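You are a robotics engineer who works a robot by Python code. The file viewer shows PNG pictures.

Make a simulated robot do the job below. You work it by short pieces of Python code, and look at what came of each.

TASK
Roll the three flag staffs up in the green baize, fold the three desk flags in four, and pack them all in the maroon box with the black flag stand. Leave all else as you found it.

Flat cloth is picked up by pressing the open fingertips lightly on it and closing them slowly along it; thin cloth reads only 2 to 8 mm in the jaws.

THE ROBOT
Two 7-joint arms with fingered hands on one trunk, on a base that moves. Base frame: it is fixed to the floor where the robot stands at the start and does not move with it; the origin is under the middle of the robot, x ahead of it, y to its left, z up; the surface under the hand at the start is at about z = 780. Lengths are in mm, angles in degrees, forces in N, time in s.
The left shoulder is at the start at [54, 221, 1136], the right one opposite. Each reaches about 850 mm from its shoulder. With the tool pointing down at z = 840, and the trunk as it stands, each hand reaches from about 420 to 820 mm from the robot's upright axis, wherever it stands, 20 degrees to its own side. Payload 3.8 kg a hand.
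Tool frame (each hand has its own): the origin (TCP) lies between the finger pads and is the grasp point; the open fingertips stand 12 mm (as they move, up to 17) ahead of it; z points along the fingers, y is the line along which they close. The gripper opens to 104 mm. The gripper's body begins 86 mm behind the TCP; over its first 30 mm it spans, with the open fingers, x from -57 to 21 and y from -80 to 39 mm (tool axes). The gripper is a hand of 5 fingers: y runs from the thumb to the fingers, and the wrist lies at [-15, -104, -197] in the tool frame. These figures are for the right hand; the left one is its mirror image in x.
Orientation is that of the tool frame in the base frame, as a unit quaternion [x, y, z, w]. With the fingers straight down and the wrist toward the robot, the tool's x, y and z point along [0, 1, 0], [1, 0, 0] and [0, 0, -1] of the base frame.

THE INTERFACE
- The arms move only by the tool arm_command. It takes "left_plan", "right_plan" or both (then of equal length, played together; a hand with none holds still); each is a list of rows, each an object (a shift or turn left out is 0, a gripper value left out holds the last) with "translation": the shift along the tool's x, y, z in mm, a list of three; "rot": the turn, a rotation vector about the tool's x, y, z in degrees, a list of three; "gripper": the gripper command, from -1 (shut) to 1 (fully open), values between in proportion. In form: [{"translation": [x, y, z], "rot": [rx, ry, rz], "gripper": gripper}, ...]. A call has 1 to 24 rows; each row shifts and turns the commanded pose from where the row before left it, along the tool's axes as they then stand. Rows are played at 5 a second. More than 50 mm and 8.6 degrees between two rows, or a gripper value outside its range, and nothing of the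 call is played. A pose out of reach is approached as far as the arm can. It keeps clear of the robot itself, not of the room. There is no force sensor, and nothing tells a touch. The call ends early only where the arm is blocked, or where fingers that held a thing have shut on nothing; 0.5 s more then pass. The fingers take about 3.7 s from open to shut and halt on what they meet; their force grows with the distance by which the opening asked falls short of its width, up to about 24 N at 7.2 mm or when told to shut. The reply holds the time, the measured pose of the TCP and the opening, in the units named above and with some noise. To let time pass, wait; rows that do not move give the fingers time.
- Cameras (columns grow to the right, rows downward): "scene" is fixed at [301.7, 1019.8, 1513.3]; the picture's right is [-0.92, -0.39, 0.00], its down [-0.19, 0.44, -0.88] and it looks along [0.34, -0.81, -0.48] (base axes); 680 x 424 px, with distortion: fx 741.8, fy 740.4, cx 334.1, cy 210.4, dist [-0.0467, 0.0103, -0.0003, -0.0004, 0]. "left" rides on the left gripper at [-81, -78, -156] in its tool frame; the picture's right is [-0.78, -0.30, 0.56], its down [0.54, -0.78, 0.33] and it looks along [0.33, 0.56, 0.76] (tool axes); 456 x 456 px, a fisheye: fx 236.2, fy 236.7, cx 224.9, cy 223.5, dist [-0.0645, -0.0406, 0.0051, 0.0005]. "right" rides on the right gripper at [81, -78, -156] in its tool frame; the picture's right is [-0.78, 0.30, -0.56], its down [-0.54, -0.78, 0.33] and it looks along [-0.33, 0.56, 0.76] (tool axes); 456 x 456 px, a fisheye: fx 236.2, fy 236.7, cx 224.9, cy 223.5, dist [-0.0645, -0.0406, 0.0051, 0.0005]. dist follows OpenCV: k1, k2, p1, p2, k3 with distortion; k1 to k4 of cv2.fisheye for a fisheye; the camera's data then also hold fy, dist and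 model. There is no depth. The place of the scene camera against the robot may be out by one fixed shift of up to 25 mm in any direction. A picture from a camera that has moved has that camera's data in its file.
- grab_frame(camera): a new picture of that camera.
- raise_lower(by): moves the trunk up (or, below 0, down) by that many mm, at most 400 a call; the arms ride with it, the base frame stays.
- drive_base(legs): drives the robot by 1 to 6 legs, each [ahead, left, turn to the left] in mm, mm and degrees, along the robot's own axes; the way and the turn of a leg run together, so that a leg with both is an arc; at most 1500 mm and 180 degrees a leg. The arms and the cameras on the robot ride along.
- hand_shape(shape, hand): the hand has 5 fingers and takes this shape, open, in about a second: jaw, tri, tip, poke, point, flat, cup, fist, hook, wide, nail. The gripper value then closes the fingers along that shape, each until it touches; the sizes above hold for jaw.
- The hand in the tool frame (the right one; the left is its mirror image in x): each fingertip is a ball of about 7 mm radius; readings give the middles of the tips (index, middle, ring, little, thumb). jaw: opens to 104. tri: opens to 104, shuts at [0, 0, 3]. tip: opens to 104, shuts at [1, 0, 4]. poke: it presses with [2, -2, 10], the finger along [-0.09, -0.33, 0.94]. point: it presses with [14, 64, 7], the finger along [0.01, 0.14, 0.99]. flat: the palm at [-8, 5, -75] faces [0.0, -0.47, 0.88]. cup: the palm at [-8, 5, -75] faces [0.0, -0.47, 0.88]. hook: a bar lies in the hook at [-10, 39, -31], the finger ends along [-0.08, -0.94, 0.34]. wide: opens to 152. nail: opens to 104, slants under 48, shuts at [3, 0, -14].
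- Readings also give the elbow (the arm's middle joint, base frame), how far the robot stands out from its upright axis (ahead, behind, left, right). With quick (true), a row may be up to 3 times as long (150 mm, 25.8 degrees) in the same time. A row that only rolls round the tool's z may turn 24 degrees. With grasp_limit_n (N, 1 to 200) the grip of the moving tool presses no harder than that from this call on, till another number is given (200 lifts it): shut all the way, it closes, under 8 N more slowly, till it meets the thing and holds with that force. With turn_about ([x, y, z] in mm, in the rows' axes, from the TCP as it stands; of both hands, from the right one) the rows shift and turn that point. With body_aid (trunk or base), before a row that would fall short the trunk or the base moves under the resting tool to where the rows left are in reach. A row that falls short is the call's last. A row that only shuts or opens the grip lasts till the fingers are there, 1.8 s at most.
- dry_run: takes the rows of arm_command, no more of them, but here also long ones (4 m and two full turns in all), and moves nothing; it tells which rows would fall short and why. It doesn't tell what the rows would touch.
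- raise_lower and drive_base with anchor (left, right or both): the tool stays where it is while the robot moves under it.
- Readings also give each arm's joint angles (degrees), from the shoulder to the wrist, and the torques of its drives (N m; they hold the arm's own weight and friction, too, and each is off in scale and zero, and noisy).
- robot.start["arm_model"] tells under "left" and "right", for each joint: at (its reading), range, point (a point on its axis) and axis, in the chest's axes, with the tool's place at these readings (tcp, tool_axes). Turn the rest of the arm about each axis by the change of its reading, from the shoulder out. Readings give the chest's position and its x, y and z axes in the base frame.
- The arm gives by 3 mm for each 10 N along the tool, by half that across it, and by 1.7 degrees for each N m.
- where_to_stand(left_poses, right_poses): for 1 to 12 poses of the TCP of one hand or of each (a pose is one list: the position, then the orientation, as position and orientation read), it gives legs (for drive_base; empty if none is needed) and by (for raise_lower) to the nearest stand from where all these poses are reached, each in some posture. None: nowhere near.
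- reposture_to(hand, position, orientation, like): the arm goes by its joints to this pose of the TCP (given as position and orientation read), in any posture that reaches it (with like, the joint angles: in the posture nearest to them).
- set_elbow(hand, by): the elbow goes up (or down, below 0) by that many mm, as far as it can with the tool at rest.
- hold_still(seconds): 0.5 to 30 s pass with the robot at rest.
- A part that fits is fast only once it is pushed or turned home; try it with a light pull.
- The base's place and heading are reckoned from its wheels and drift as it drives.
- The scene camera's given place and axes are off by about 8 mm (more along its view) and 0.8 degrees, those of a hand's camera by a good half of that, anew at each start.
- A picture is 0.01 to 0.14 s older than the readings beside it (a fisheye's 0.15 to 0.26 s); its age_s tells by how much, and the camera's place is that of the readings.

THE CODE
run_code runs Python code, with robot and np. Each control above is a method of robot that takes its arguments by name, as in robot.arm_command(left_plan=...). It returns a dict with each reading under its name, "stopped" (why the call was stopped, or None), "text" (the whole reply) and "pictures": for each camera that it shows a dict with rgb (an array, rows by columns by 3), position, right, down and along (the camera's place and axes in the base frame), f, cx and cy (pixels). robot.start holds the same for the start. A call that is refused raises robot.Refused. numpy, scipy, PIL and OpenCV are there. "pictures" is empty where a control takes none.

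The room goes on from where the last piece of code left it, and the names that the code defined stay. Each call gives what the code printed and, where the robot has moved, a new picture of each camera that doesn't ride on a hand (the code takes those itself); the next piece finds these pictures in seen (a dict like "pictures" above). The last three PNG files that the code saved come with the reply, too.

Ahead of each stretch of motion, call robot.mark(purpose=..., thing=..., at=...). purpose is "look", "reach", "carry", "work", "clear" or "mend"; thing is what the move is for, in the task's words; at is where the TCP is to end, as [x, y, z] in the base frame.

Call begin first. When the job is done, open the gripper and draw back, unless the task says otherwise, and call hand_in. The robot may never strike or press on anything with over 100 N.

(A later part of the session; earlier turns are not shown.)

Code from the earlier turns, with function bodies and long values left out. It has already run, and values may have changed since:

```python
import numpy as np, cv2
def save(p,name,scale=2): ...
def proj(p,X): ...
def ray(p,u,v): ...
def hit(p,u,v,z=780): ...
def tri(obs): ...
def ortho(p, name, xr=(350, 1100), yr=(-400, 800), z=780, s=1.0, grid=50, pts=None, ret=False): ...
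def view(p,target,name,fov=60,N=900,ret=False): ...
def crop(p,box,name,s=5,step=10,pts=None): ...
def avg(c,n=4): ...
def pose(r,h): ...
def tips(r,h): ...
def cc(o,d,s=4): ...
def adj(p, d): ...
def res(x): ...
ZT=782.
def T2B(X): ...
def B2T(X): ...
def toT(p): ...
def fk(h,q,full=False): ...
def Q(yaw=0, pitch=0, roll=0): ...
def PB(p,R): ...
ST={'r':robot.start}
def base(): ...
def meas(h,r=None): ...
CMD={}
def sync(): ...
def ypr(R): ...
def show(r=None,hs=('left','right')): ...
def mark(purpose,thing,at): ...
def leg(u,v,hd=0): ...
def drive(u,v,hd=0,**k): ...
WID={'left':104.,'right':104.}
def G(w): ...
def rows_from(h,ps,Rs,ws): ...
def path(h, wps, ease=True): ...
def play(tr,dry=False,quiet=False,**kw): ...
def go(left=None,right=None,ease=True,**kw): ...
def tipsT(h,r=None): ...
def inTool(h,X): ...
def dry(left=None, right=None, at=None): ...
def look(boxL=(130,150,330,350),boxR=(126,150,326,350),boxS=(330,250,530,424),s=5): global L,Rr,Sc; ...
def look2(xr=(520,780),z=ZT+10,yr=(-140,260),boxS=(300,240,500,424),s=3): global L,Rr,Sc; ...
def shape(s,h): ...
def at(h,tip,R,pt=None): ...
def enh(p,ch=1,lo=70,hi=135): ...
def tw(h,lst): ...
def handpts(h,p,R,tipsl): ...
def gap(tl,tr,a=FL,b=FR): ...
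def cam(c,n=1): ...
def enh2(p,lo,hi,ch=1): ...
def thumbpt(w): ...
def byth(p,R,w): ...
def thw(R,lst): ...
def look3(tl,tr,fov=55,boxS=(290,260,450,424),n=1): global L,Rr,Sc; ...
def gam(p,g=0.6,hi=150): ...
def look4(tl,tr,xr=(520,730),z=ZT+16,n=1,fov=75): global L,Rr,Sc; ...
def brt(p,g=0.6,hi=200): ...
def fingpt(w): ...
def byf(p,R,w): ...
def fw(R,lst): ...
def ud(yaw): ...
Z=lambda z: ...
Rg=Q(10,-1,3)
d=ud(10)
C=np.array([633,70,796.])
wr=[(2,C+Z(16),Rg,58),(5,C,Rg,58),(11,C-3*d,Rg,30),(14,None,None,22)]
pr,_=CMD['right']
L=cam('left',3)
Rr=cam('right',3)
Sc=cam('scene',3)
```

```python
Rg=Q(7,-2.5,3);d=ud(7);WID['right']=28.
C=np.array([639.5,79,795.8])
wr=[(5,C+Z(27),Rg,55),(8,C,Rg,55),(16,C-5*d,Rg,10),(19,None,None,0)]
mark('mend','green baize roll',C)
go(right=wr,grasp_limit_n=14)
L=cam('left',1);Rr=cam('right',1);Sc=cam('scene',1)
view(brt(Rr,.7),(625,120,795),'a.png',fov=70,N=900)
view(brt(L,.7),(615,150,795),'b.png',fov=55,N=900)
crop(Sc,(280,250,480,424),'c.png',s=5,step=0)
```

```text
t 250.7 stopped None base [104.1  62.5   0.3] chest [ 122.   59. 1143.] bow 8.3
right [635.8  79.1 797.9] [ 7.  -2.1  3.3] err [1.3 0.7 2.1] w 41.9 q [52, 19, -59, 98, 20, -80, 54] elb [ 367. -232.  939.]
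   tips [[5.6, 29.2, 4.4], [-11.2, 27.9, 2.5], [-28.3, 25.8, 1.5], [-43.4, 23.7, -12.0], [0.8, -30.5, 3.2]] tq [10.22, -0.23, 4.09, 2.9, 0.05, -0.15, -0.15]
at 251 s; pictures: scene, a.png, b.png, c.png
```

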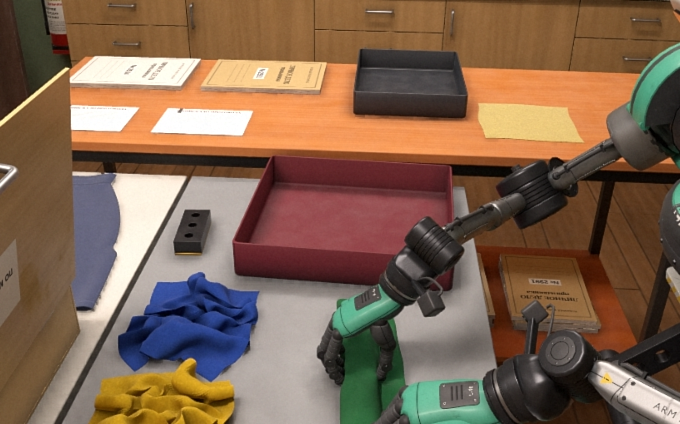

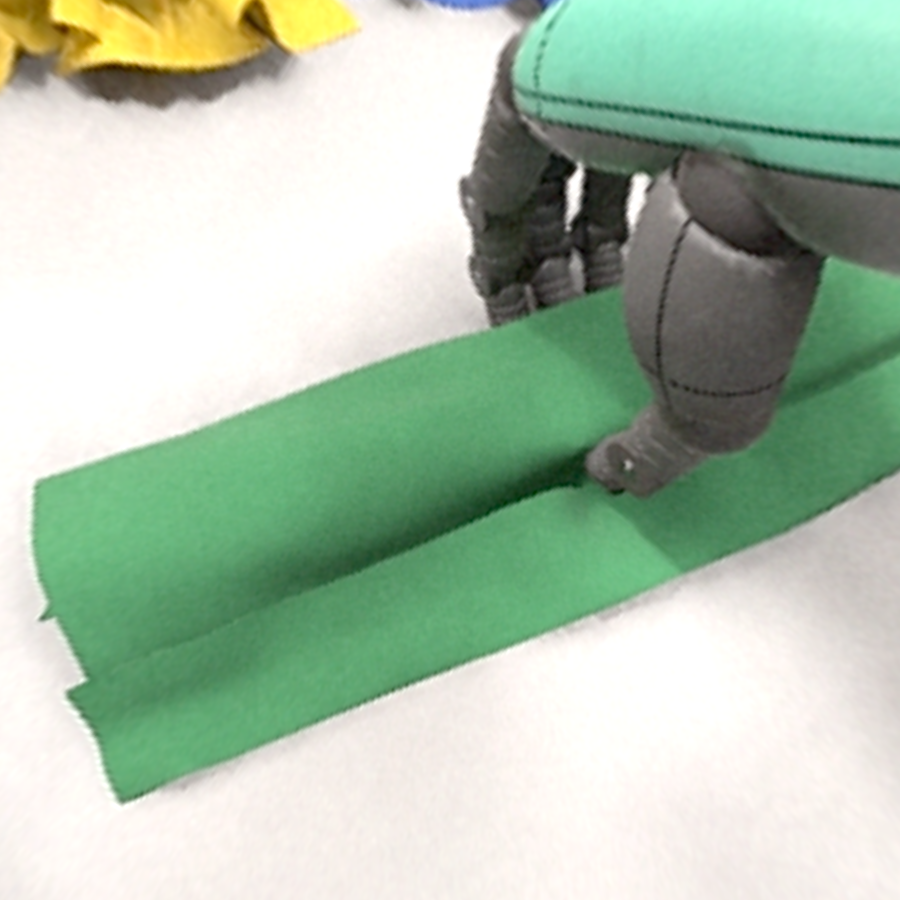

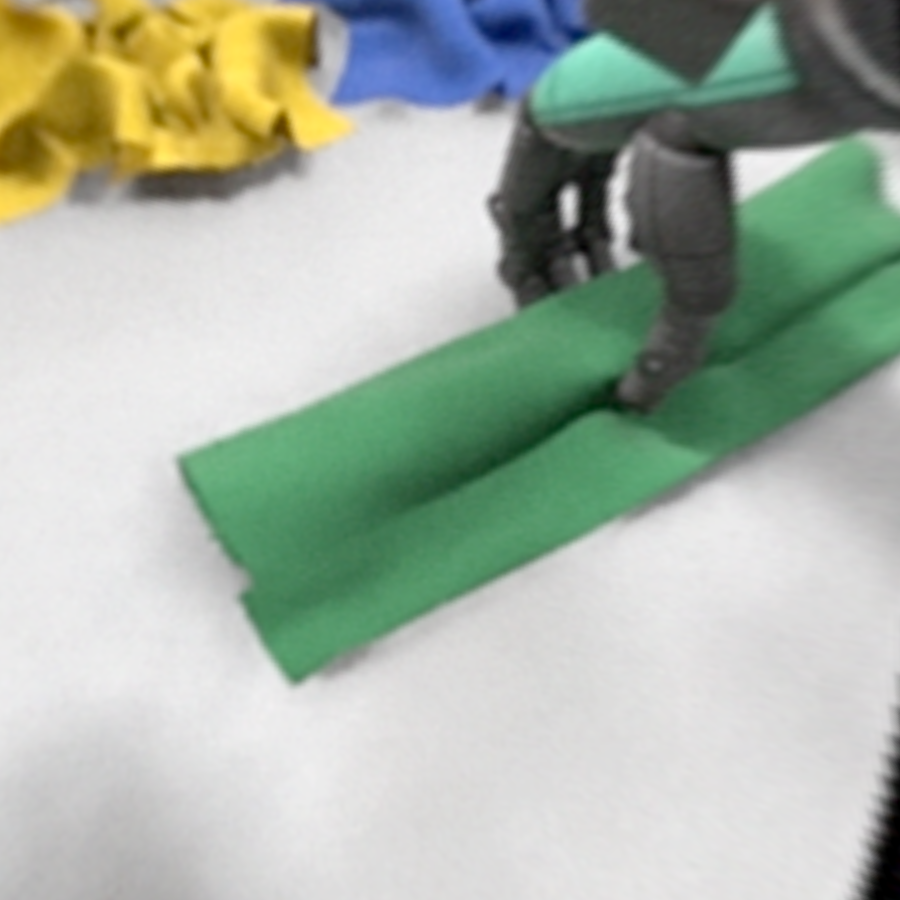

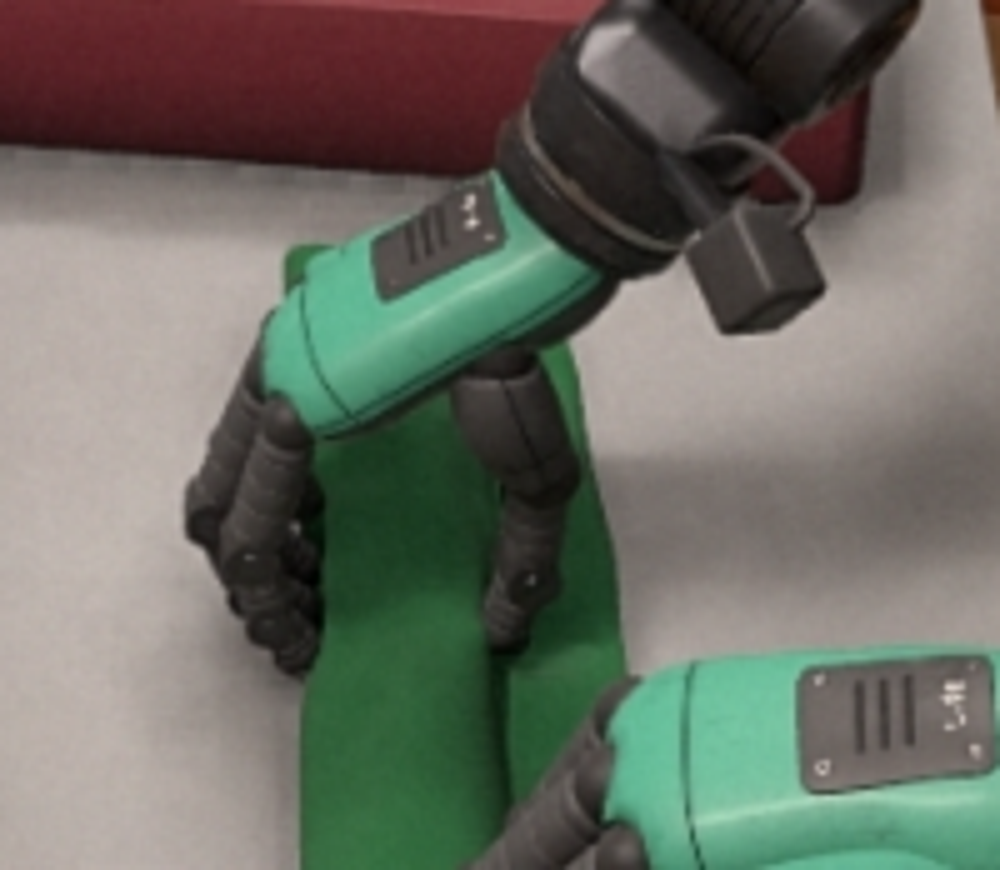

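```python
pr,_=CMD['right']
mark('carry','green baize roll',pr+Z(14))
go(right=[(5,pr+Z(14),None,26)] if False else [(1,pr+Z(3),None,0),(5,pr+Z(14),None,0)],ease=False)
L=cam('left',1);Rr=cam('right',1);Sc=cam('scene',1)
view(brt(Rr,.7),(625,120,800),'a.png',fov=70,N=900)
view(brt(L,.7),(615,150,800),'b.png',fov=55,N=900)
crop(Sc,(280,250,480,424),'c.png',s=5,step=0)
print(ST['r']['right_width'])
```

```text
t 252.2 stopped None base [104.1  62.5   0.3] chest [ 122.   59. 1142.] bow 8.3
right [634.6  78.6 810. ] [ 7.1 -2.5  3.2] err [0.1 0.2 0.2] w 41.5 q [53, 19, -58, 99, 21, -82, 54] elb [ 370. -232.  942.]
   tips [[4.5, 29.0, 4.6], [-11.9, 27.6, 3.3], [-28.3, 25.8, 1.5], [-43.4, 23.7, -12.0], [0.8, -30.5, 3.2]] tq [14.12, -1.86, 6.12, 4.47, -0.54, 0.51, -0.08]
41.5
at 253 s; pictures: scene, a.png, b.png, c.png
```

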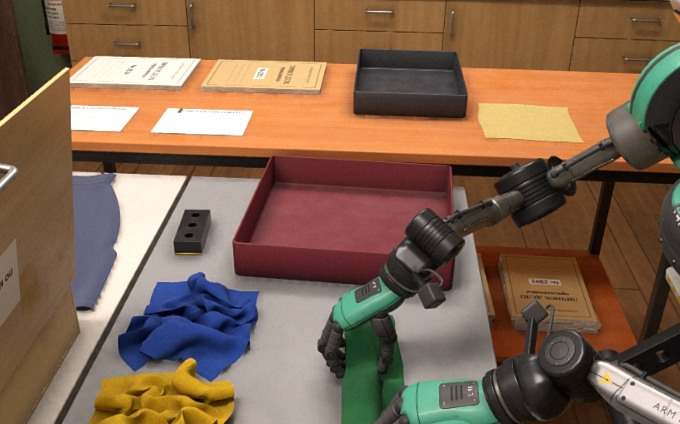

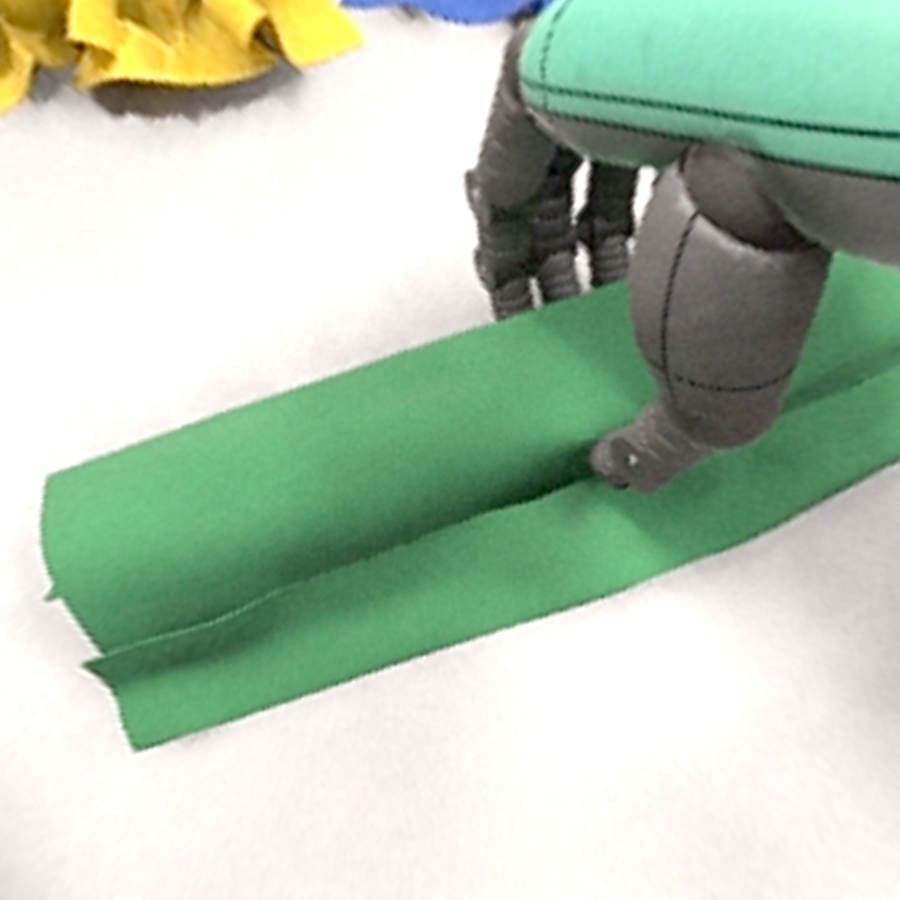

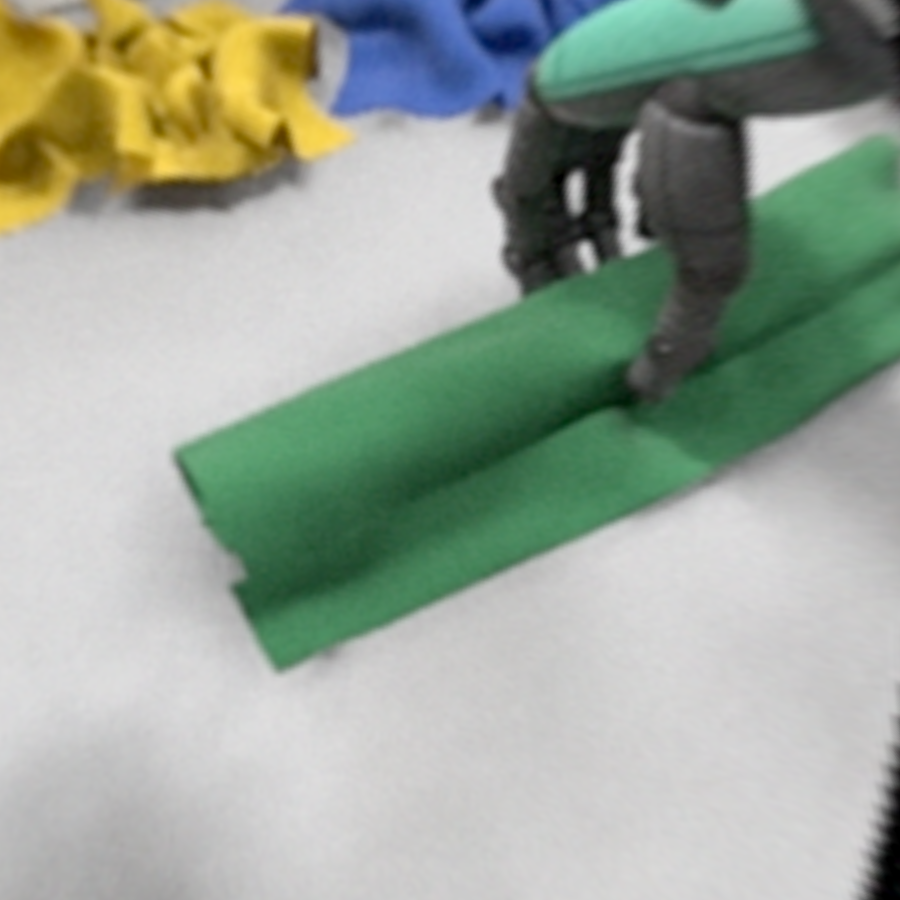

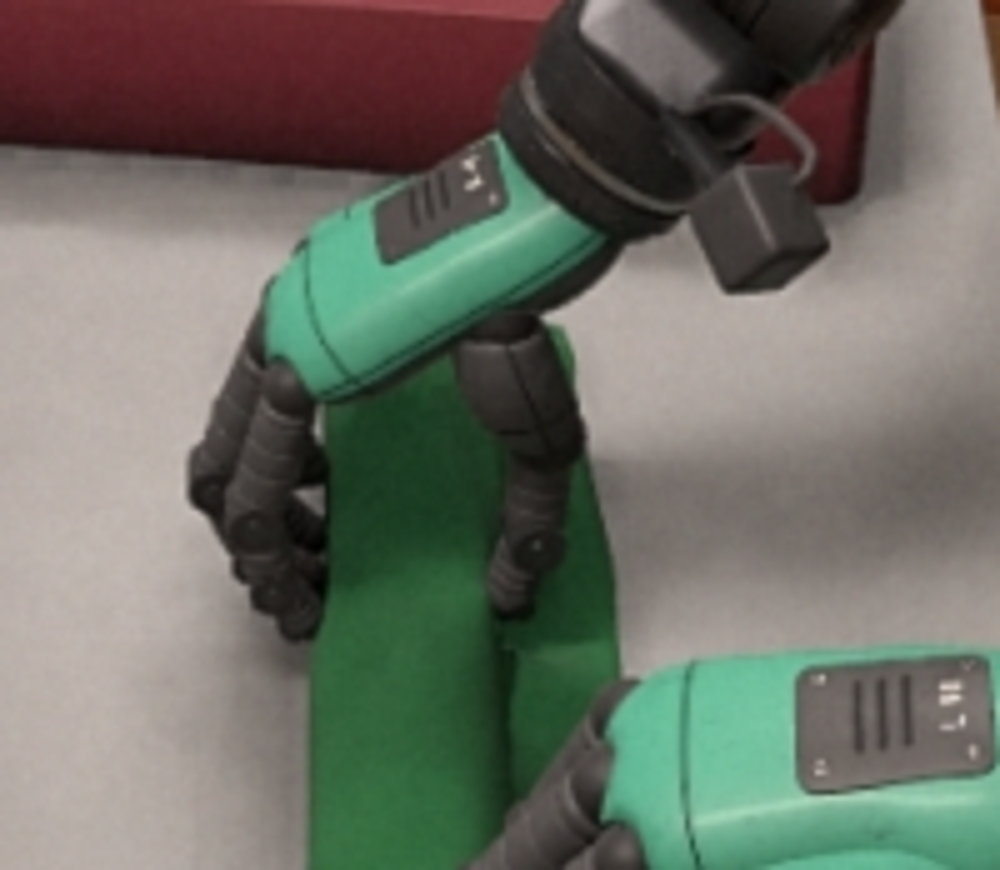

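```python
mark('carry','green baize roll',(590,76,858))
go(right=[(4,(630,78,835),Q(6,3,3),None),(10,(590,76,858),Q(3,14,3),None)])
L=cam('left',1);Rr=cam('right',1);Sc=cam('scene',1)
view(brt(Rr,.7),(585,120,840),'a.png',fov=80,N=900)
view(brt(L,.7),(585,150,840),'b.png',fov=60,N=900)
crop(Sc,(300,230,500,424),'c.png',s=5,step=0)
```

```text
t 255.0 stopped None base [104.1  62.5   0.3] chest [ 122.   59. 1143.] bow 8.3
right [590.1  75.5 857.8] [ 3.3 14.   3.1] err [ 0.1 -0.5 -0.2] w 41.3 q [48, 25, -64, 119, 2, -88, 66] elb [ 347. -260.  931.]
   tips [[4.5, 29.0, 4.6], [-11.2, 26.9, 3.5], [-28.3, 25.8, 1.5], [-43.4, 23.7, -12.0], [0.8, -30.5, 3.2]] tq [10.91, -0.87, 6.16, 4.5, -0.87, 0.49, -0.11]
at 255 s; pictures: scene, a.png, b.png, c.png
```

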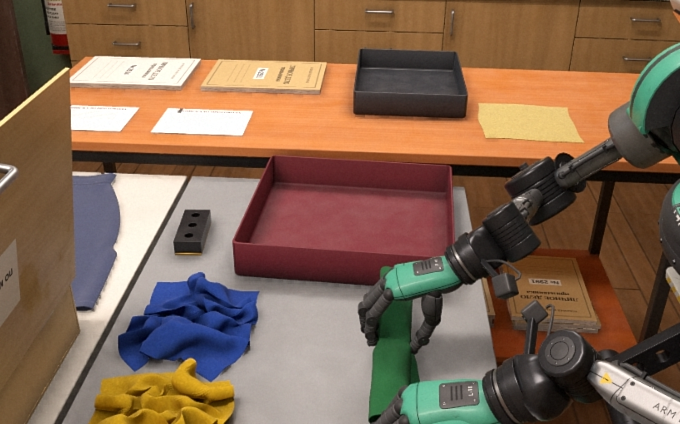

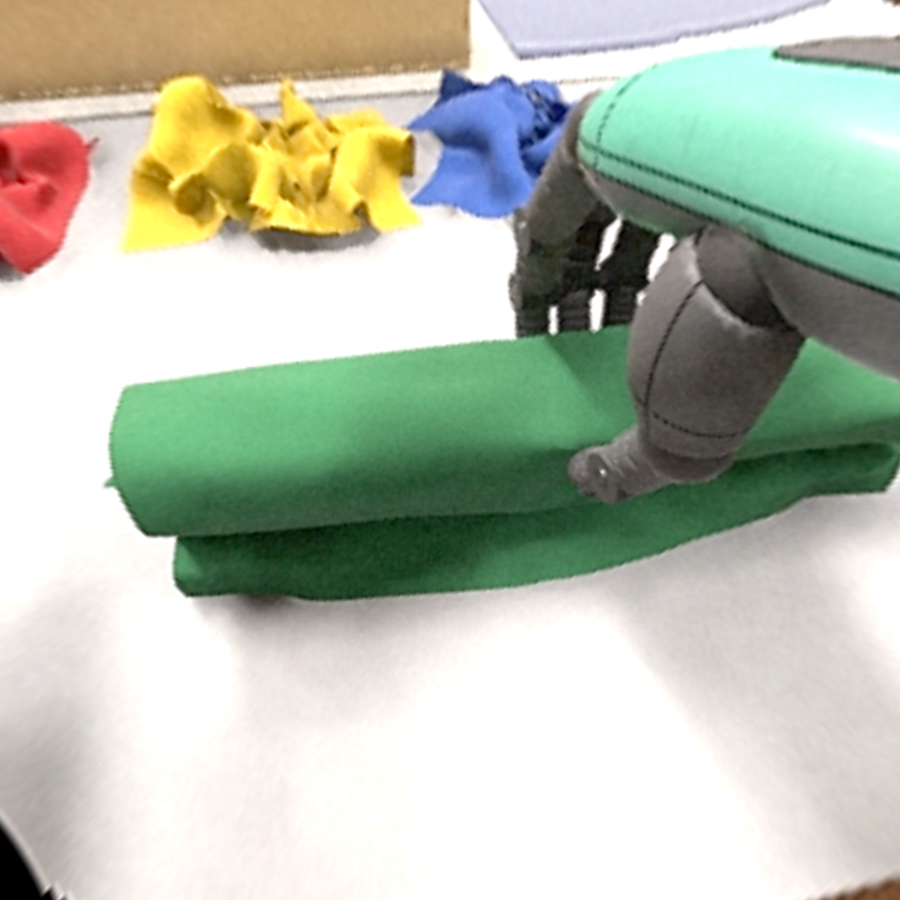

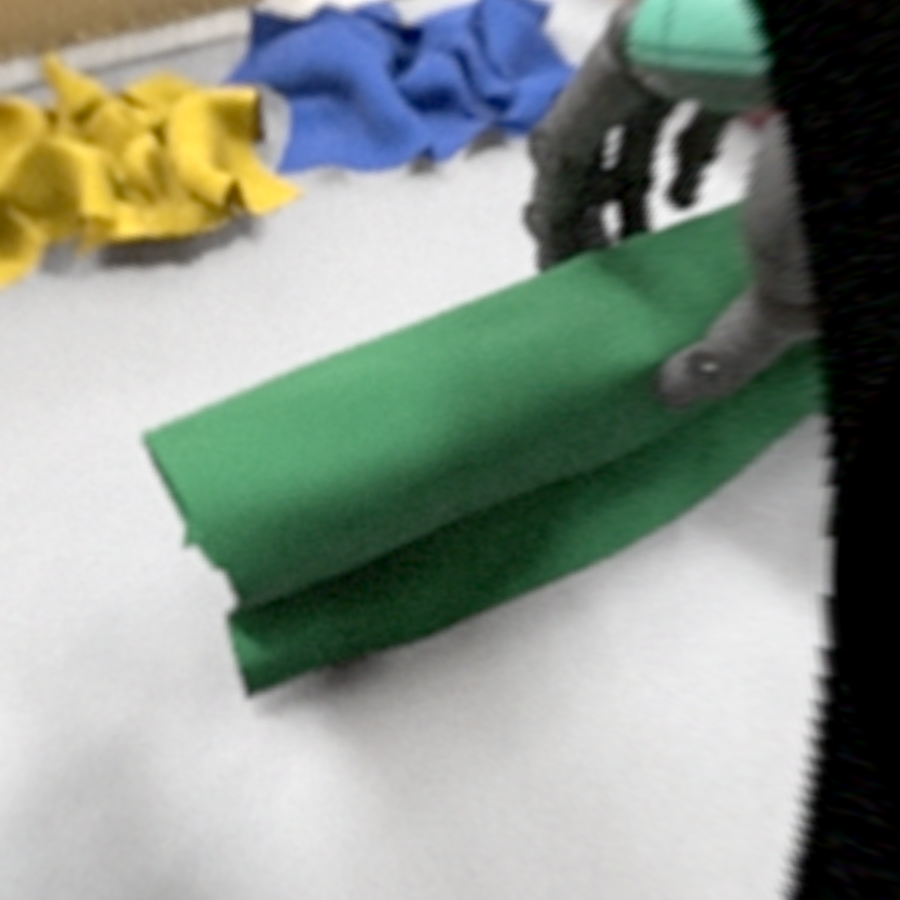

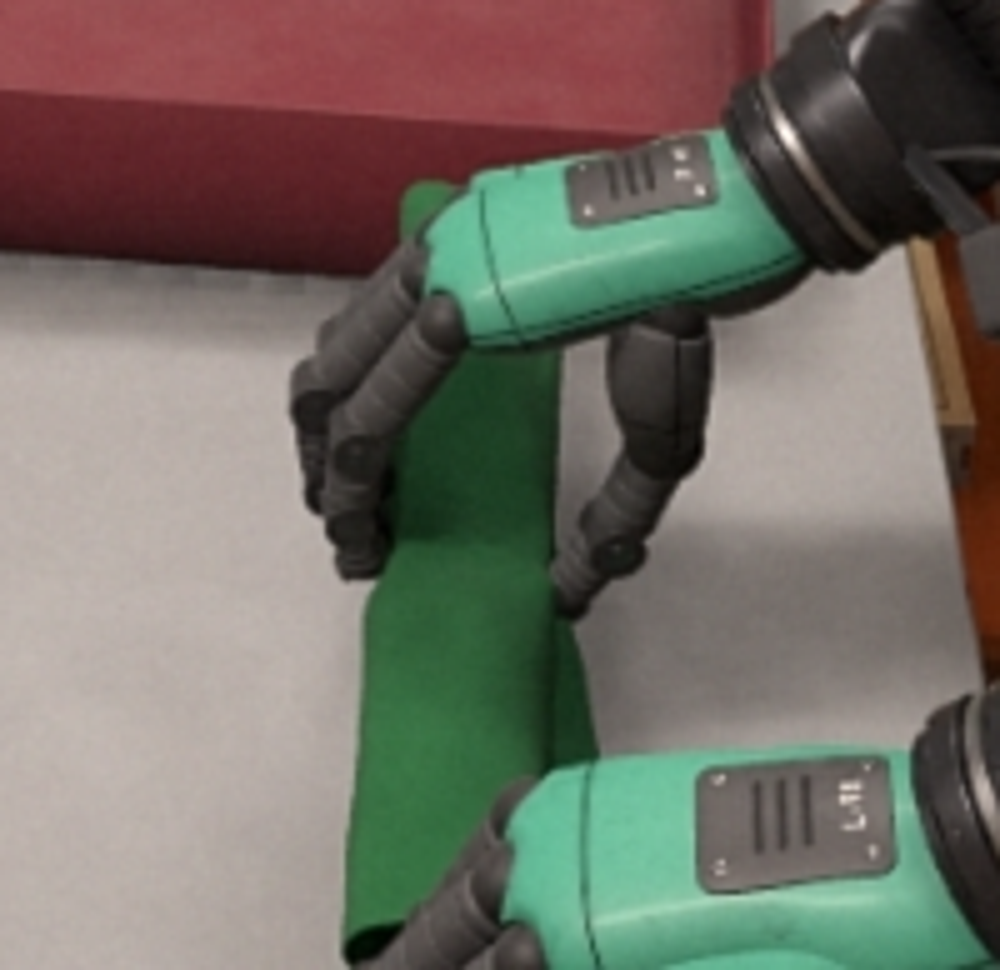

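```python
def vray(p,target,fov,N,x,y):
    a=np.array(target,float)-p['position'];a/=np.linalg.norm(a)
    r=np.cross(a,[0,0,1.]);r/=np.linalg.norm(r);d=np.cross(a,r)
    t=np.tan(np.radians(fov/2));w=a+(-t+2*t*x/(N-1))*r+(-t+2*t*y/(N-1))*d
    return p['position'],w/np.linalg.norm(w)
def vtri(*rs):
    A=np.zeros((3,3));b=np.zeros(3)
    for o,w in rs:
        M=np.eye(3)-np.outer(w,w);A+=M;b+=M@o
    X=np.linalg.solve(A,b);return X.round(1),[np.linalg.norm(np.cross(X-o,w)).round(1) for o,w in rs]
a=lambda x,y:vray(Rr,(585,120,840),80,900,x,y);b=lambda x,y:vray(L,(585,150,840),60,900,x,y)
for nme,pa,pb in [('front top',(123,387),(144,438)),('spike',(103,485),(185,546)),('kink',(178,537),(230,615)),('corner',(186,596),(249,696)),('rear',(148,535),(238,605))]:
    print(nme,vtri(a(*pa),b(*pb)))
print(L['position'],Rr['position'])
```

```text
front top (array([617.8, 227.1, 860.3]), [np.float64(0.4), np.float64(0.4)])
spike (array([581.8, 229.8, 855.6]), [np.float64(0.6), np.float64(0.6)])
kink (array([586.4, 226.4, 809.2]), [np.float64(0.8), np.float64(0.8)])
corner (array([572.3, 231.5, 785. ]), [np.float64(0.5), np.float64(0.5)])
rear (array([572.9, 224.2, 835.2]), [np.float64(0.1), np.float64(0.1)])
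[ 456.33517153  231.69603539 1019.2673591 ] [476.02261297 140.82559704 996.77884045]
at 255 s; pictures: none, as the robot has not moved
```

```python
wr=[(4,(562,75,854),Q(2,21,4),None),(8,(535,74,842),Q(1,18,4),None),(12,(508,73,822),Q(0,8,4),None),(16,(489,72,803),Q(0,0,3),None)]
mark('carry','green baize roll',(489,72,803))
r=go(right=wr,dry=True)
print(gap(path('left',[(16,None,None,None)]),path('right',wr),np.array(ST['r']['left_fingertips']),np.array(ST['r']['right_fingertips'])))
if 'every row is in reach' in r['text']:
    go(right=wr)
    L=cam('left',1);Rr=cam('right',1);Sc=cam('scene',1)
    view(brt(Rr,.7),(495,120,795),'a.png',fov=80,N=900)
    view(brt(L,.7),(520,200,795),'b.png',fov=60,N=900)
    crop(Sc,(380,250,540,424),'c.png',s=5,step=0)
```

```text
every row is in reach
right fingertips at the last pose, as now bent (base frame): [[464.0, 242.0, 800.0], [467.0, 227.0, 799.0], [472.0, 210.0, 801.0], [475.0, 195.0, 813.0], [410.0, 219.0, 800.0]]
[37. 40. 45. 49. 52. 54. 55. 57. 58. 57. 56. 55. 55. 55. 55. 55.]
t 259.1 stopped None base [104.1  62.5   0.3] chest [ 122.   59. 1143.] bow 8.3
right [489.1  72.1 802.9] [-0.   0.   3.1] err [ 0.1  0.1 -0.1] w 41.3 q [39, 25, -66, 126, 4, -98, 71] elb [ 310. -260.  903.]
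   tips [[4.5, 29.0, 4.6], [-11.2, 26.9, 3.5], [-27.5, 25.5, -0.3], [-43.4, 23.7, -12.0], [0.8, -30.5, 3.2]] tq [8.09, -0.74, 4.84, 5.36, -0.7, 0.43, -0.1]
at 259 s; pictures: scene, a.png, b.png, c.png
```

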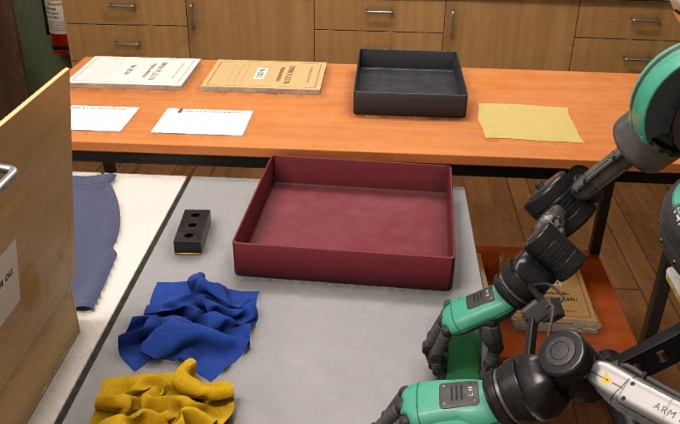

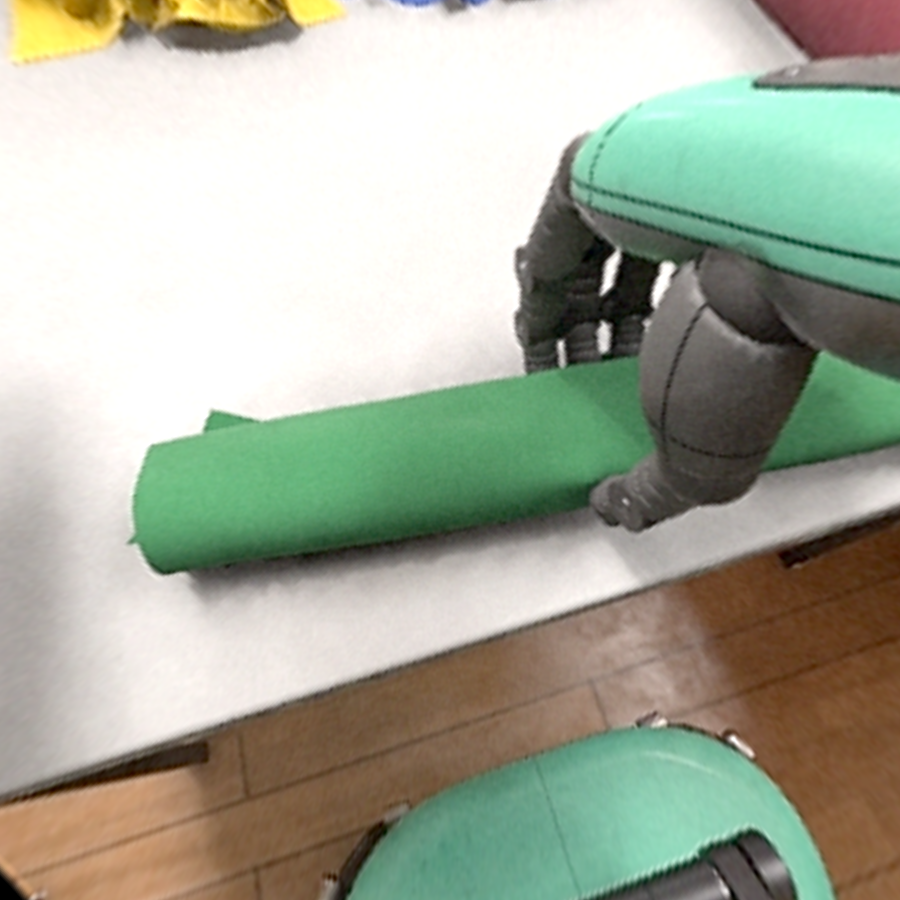

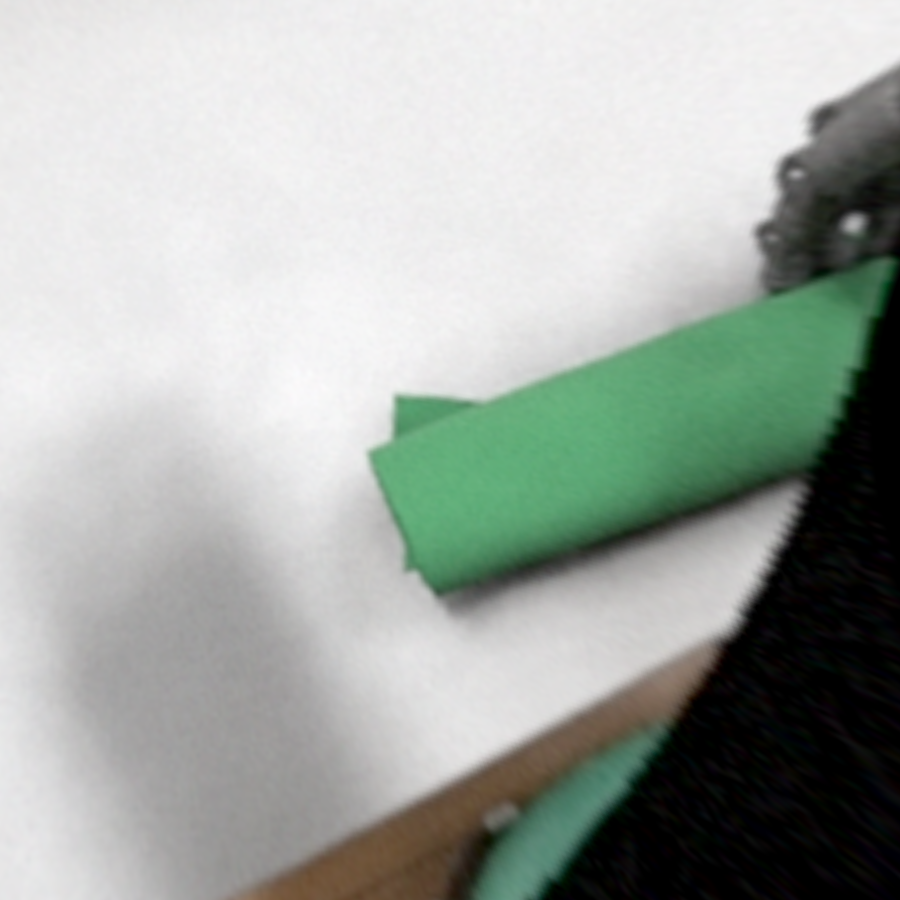

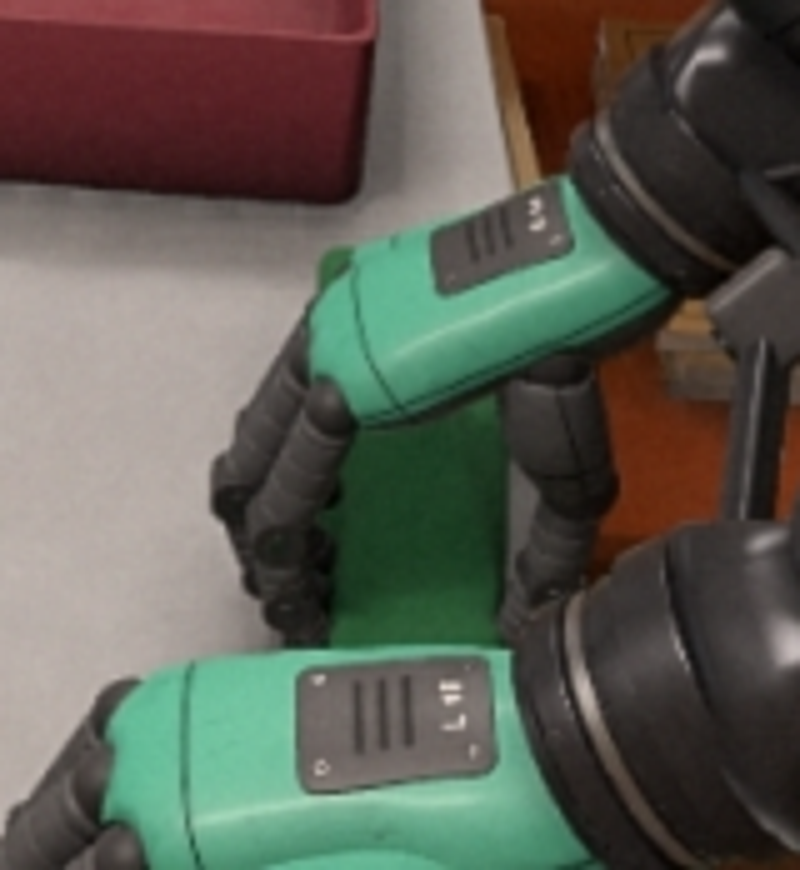

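```python
pr,_=CMD['right'];WID['right']=42.
mark('clear','green baize roll',pr+Z(50))
go(right=[(1,pr+Z(-3),None,0.),(2,None,None,42),(6,None,None,62)],ease=False,quiet=True)
wr=[(3,pr+Z(45),None,60),(8,(590,15,885),Q(0,6,5),42),(12,(664,-35,895),Q(0,8,5),28)]
wl=[(4,None,None,None),(12,(684,180,895),Q(0,8,-5),28)]
print(gap(path('left',wl),path('right',wr),np.array(ST['r']['left_fingertips']),np.array(ST['r']['right_fingertips'])))
mark('reach','blue desk flag',(720,-113,895))
go(left=wl,right=wr)
drive(160,-15,0)
L=cam('left',4);Rr=cam('right',4);Sc=cam('scene',3)
ortho(L,'a.png',xr=(760,1040),yr=(-180,330),z=ZT+3,s=2.2,grid=20)
ortho(Rr,'b.png',xr=(760,1040),yr=(-220,200),z=ZT+3,s=2.5,grid=20)
crop(Sc,(80,240,290,424),'c.png',s=5,step=0)
```

```text
[50. 44. 41. 44. 45. 45. 43. 38. 33. 31. 29. 28.]
t 264.3 stopped None base [104.1  62.5   0.3] chest [ 122.   59. 1143.] bow 8.2
left [683.7 180.1 895.5] [ 0.1  7.9 -5. ] err [-0.3  0.1  0.5] w 28.2 q [70, 47, -68, 110, 36, -70, 64] elb [ 358.  475. 1043.]
   tips [[-6.7, 20.9, 4.1], [10.4, 20.8, 4.1], [27.4, 21.9, 0.5], [43.2, 23.0, -11.4], [0.1, -20.7, 3.3]] tq [12.8, 1.98, 8.01, 2.76, -0.81, 0.48, -0.18]
right [664.4 -34.8 895.2] [0.2 7.9 4.9] err [0.4 0.2 0.2] w 28.6 q [49, 34, -45, 114, 23, -82, 52] elb [ 342. -308.  959.]
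   tips [[5.6, 20.0, 4.1], [-12.0, 21.3, 4.4], [-28.0, 22.0, 0.1], [-42.0, 24.0, -11.5], [0.1, -21.5, 3.1]] tq [11.89, 1.2, 6.12, 3.84, -0.67, 0.61, -0.05]
t 265.8 stopped None base [164.6 -20.6  -0.4] chest [ 180.  -22. 1143.] bow 8.3
left [742.   95.7 895.1] [-0.3  7.8 -4.8] err [0. 0. 0.] w 28.2 q [70, 47, -68, 110, 36, -70, 64] elb [ 418.  394. 1043.]
   tips [[-6.7, 20.9, 4.1], [10.4, 20.8, 4.1], [27.4, 21.9, 0.5], [43.2, 23.0, -11.4], [0.1, -20.7, 3.3]] tq [13.74, 1.98, 8.13, 2.33, -0.7, 0.28, -0.22]
right [ 721.3 -118.6  894.3] [-0.2  7.7  5. ] err [0. 0. 0.] w 28.9 q [49, 34, -45, 114, 23, -82, 52] elb [ 397. -389.  958.]
   tips [[6.0, 20.8, 4.2], [-12.0, 21.3, 4.4], [-28.0, 22.0, 0.1], [-42.0, 24.0, -11.5], [0.1, -21.5, 3.1]] tq [12.4, 1.86, 6.48, 3.7, -0.45, 0.71, -0.11]
at 266 s; pictures: scene, a.png, b.png, c.png
```

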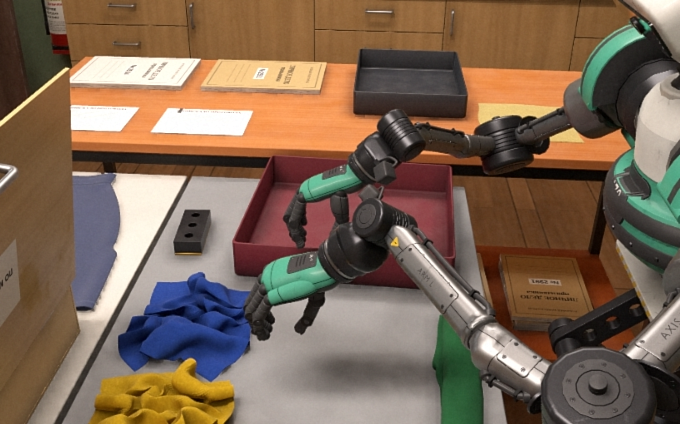

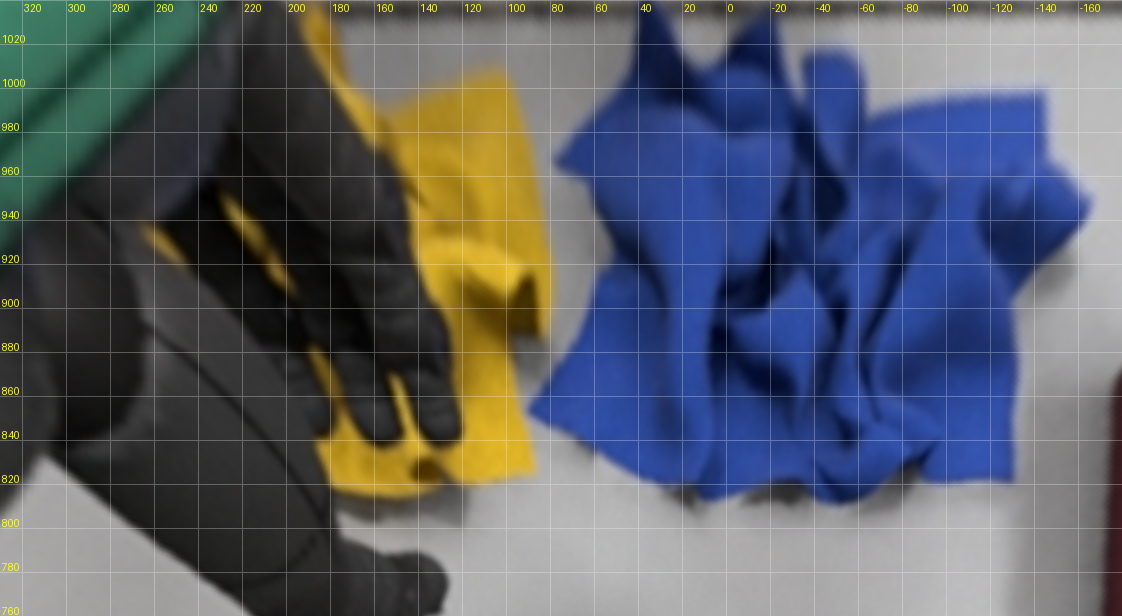

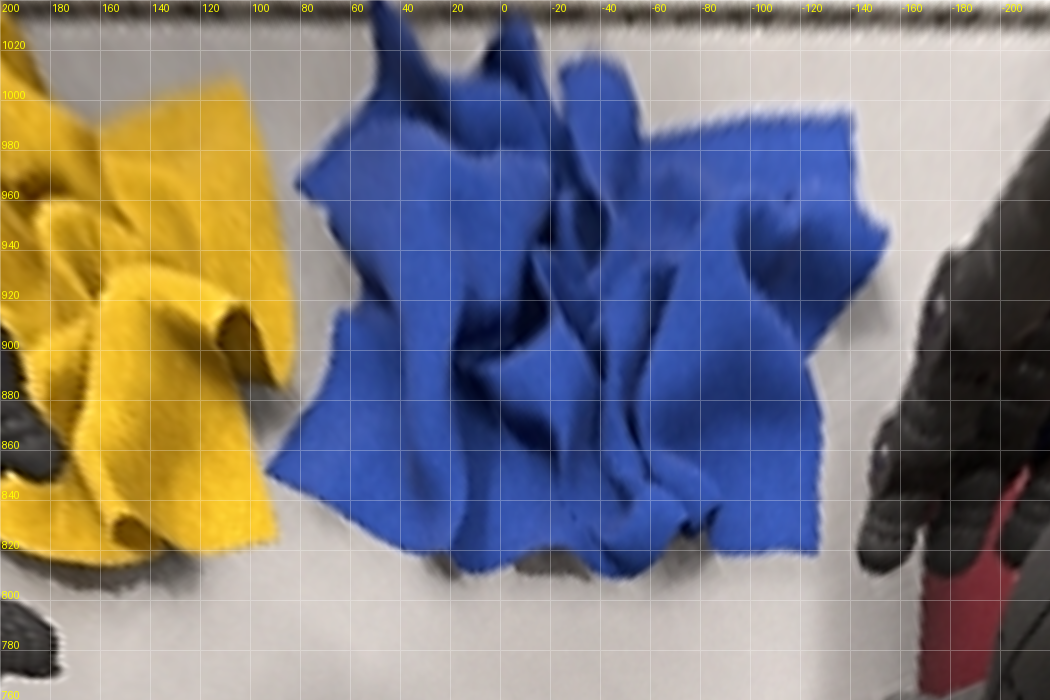

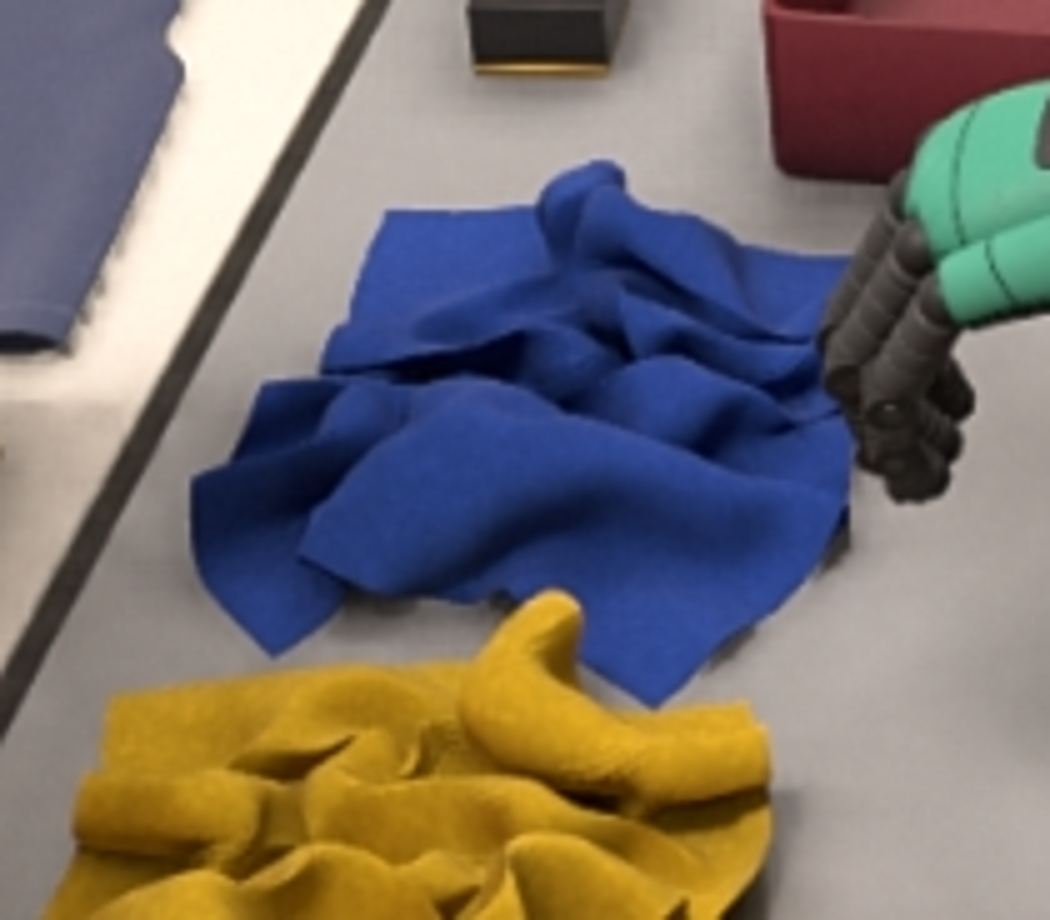

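```python
Rl_=Q(-45,6.5,-3);Rr_=Q(25,3.5,5)
PL=byth((853,78,791),Rl_,28);PR=byth((826,-116,795),Rr_,28);print(PL,PR)
dry(left=[(PL+Z(30),Rl_),(PL,Rl_),((800,110,950),Q(-35,15,-3)),((720,130,1060),Q(-30,25,-3)),((640,130,1050),Q(-30,25,-3)),((760,130,920),Q(-30,15,-3)),((620,130,800),Q(-30,5,-3))],
    right=[(PR+Z(30),Rr_),(PR,Rr_),((790,-120,950),Q(30,15,4)),((720,-130,1060),Q(30,25,4)),((640,-130,1050),Q(30,25,4)),((760,-130,920),Q(30,15,4)),((620,-110,800),Q(30,5,4))])
dry(right=[((700,0,880),Q(45,5,4)),((700,10,850),Q(90,3,5)),((700,10,796),Q(90,3,5)),((760,0,980),Q(60,10,4)),((920,-60,960),Q(0,15,4)),((830,-60,800),Q(0,5,4))])
```

```text
[867.99774516  63.18729039 795.9143946 ] [ 845.40356128 -107.19238509  798.79838509]
every row is in reach
--
every row is in reach
--
at 266 s; pictures: scene
```

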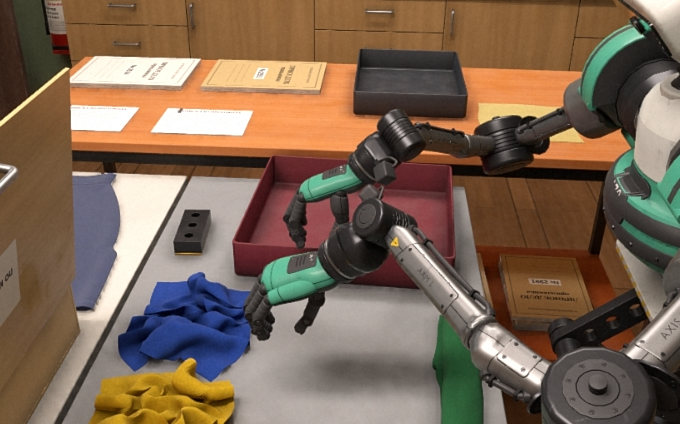

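```python
def tl_(h): return np.array(ST['r'][h+'_fingertips'])
def chk(wl,wr):
    n=max(wl[-1][0] if wl else 0,wr[-1][0] if wr else 0)
    g=gap(path('left',wl or [(n,None,None,None)]),path('right',wr or [(n,None,None,None)]),tl_('left'),tl_('right'))
    tr={h:path(h,w,True) for h,w in (('left',wl),('right',wr)) if w}
    import io,contextlib
    with contextlib.redirect_stdout(io.StringIO()): r=play(tr,dry=True)
    ok='every row is in reach' in r['text']
    print('min gap',g.min(),'reach',ok if ok else r['text'][:500])
    return ok and g.min()>5
wl=[(5,(820,80,865),Q(-25,7,-4),None),(10,PL+Z(26),Rl_,28)]
wr=[(5,(800,-112,868),Q(14,5,5),None),(10,PR+Z(26),Rr_,28)]
if chk(wl,wr):
    mark('reach','blue desk flag',PL)
    go(left=wl,right=wr)
    L=cam('left',3);Rr=cam('right',3)
    ortho(L,'a.png',xr=(790,950),yr=(-20,160),z=ZT+2,s=5,grid=10,pts=tipsT('left'))
    ortho(Rr,'b.png',xr=(780,940),yr=(-190,-10),z=ZT+2,s=5,grid=10,pts=tipsT('right'))
```

```text
min gap 33.0 reach True
t 268.7 stopped None base [164.4 -20.1  -0.3] chest [ 179.  -20. 1143.] bow 8.3
left [867.1  65.  822. ] [-45.    6.6  -3.3] err [-0.9  1.9  0.1] w 28.2 q [75, 20, -64, 46, 86, -49, -31] elb [ 484.  274. 1036.]
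   tips [[-6.7, 20.9, 4.1], [10.4, 20.8, 4.1], [27.4, 21.9, 0.5], [43.2, 23.0, -11.4], [0.1, -20.7, 3.3]] tq [18.93, 0.27, 5.84, 3.77, 0.29, 0.59, -0.17]
right [ 844.2 -105.7  825.6] [25.1  3.7  4.9] err [-1.2  1.5  0.8] w 29.0 q [62, 20, -46, 66, 49, -57, 5] elb [ 454. -323.  987.]
   tips [[6.0, 20.8, 4.2], [-12.0, 21.3, 4.4], [-28.0, 22.0, 0.1], [-42.0, 24.0, -11.5], [0.1, -21.5, 3.1]] tq [16.72, 1.13, 5.78, 4.38, 0.18, 0.89, -0.13]
Traceback (most recent call last):
  File "code100", line 17, in <module>
    ortho(L,'a.png',xr=(790,950),yr=(-20,160),z=ZT+2,s=5,grid=10,pts=tipsT('left'))
    ~~~~~^^^^^^^^^^^^^^^^^^^^^^^^^^^^^^^^^^^^^^^^^^^^^^^^^^^^^^^^^^^^^^^^^^^^^^^^^^
  File "code2", line 52, in ortho
    for q in (pts or []):
              ^^^^^^^^^
ValueError: The truth value of an array with more than one element is ambiguous. Use a.any() or a.all()
at 269 s; pictures: scene
```

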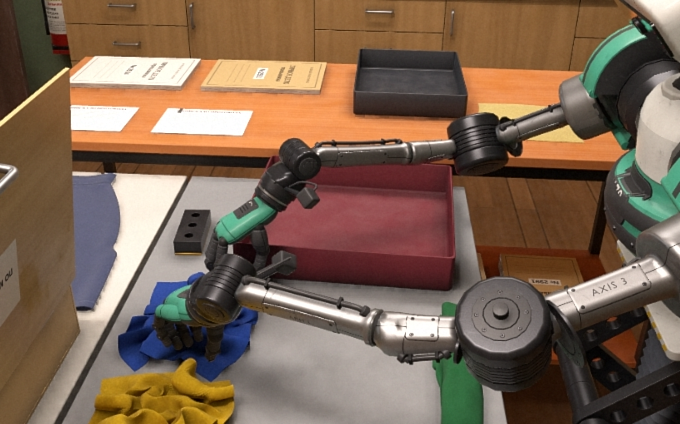

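```python
L=cam('left',3);Rr=cam('right',3)
ortho(brt(L,.8),'a.png',xr=(790,950),yr=(-20,160),z=ZT+2,s=5,grid=10,pts=list(tipsT('left')))
ortho(brt(Rr,.8),'b.png',xr=(780,940),yr=(-190,-10),z=ZT+2,s=5,grid=10,pts=list(tipsT('right')))
show()
```

```text
t 268.7 stopped None base [164.4 -20.1  -0.3] chest [ 179.  -20. 1143.] bow 8.3
left [867.1  65.  822. ] [-45.    6.6  -3.3] err [-0.9  1.9  0.1] w 28.2 q [75, 20, -64, 46, 86, -49, -31] elb [ 484.  274. 1036.]
   tips [[-6.7, 20.9, 4.1], [10.4, 20.8, 4.1], [27.4, 21.9, 0.5], [43.2, 23.0, -11.4], [0.1, -20.7, 3.3]] tq [18.93, 0.27, 5.84, 3.77, 0.29, 0.59, -0.17]
right [ 844.2 -105.7  825.6] [25.1  3.7  4.9] err [-1.2  1.5  0.8] w 29.0 q [62, 20, -46, 66, 49, -57, 5] elb [ 454. -323.  987.]
   tips [[6.0, 20.8, 4.2], [-12.0, 21.3, 4.4], [-28.0, 22.0, 0.1], [-42.0, 24.0, -11.5], [0.1, -21.5, 3.1]] tq [16.72, 1.13, 5.78, 4.38, 0.18, 0.89, -0.13]
at 269 s; pictures: a.png, b.png
```

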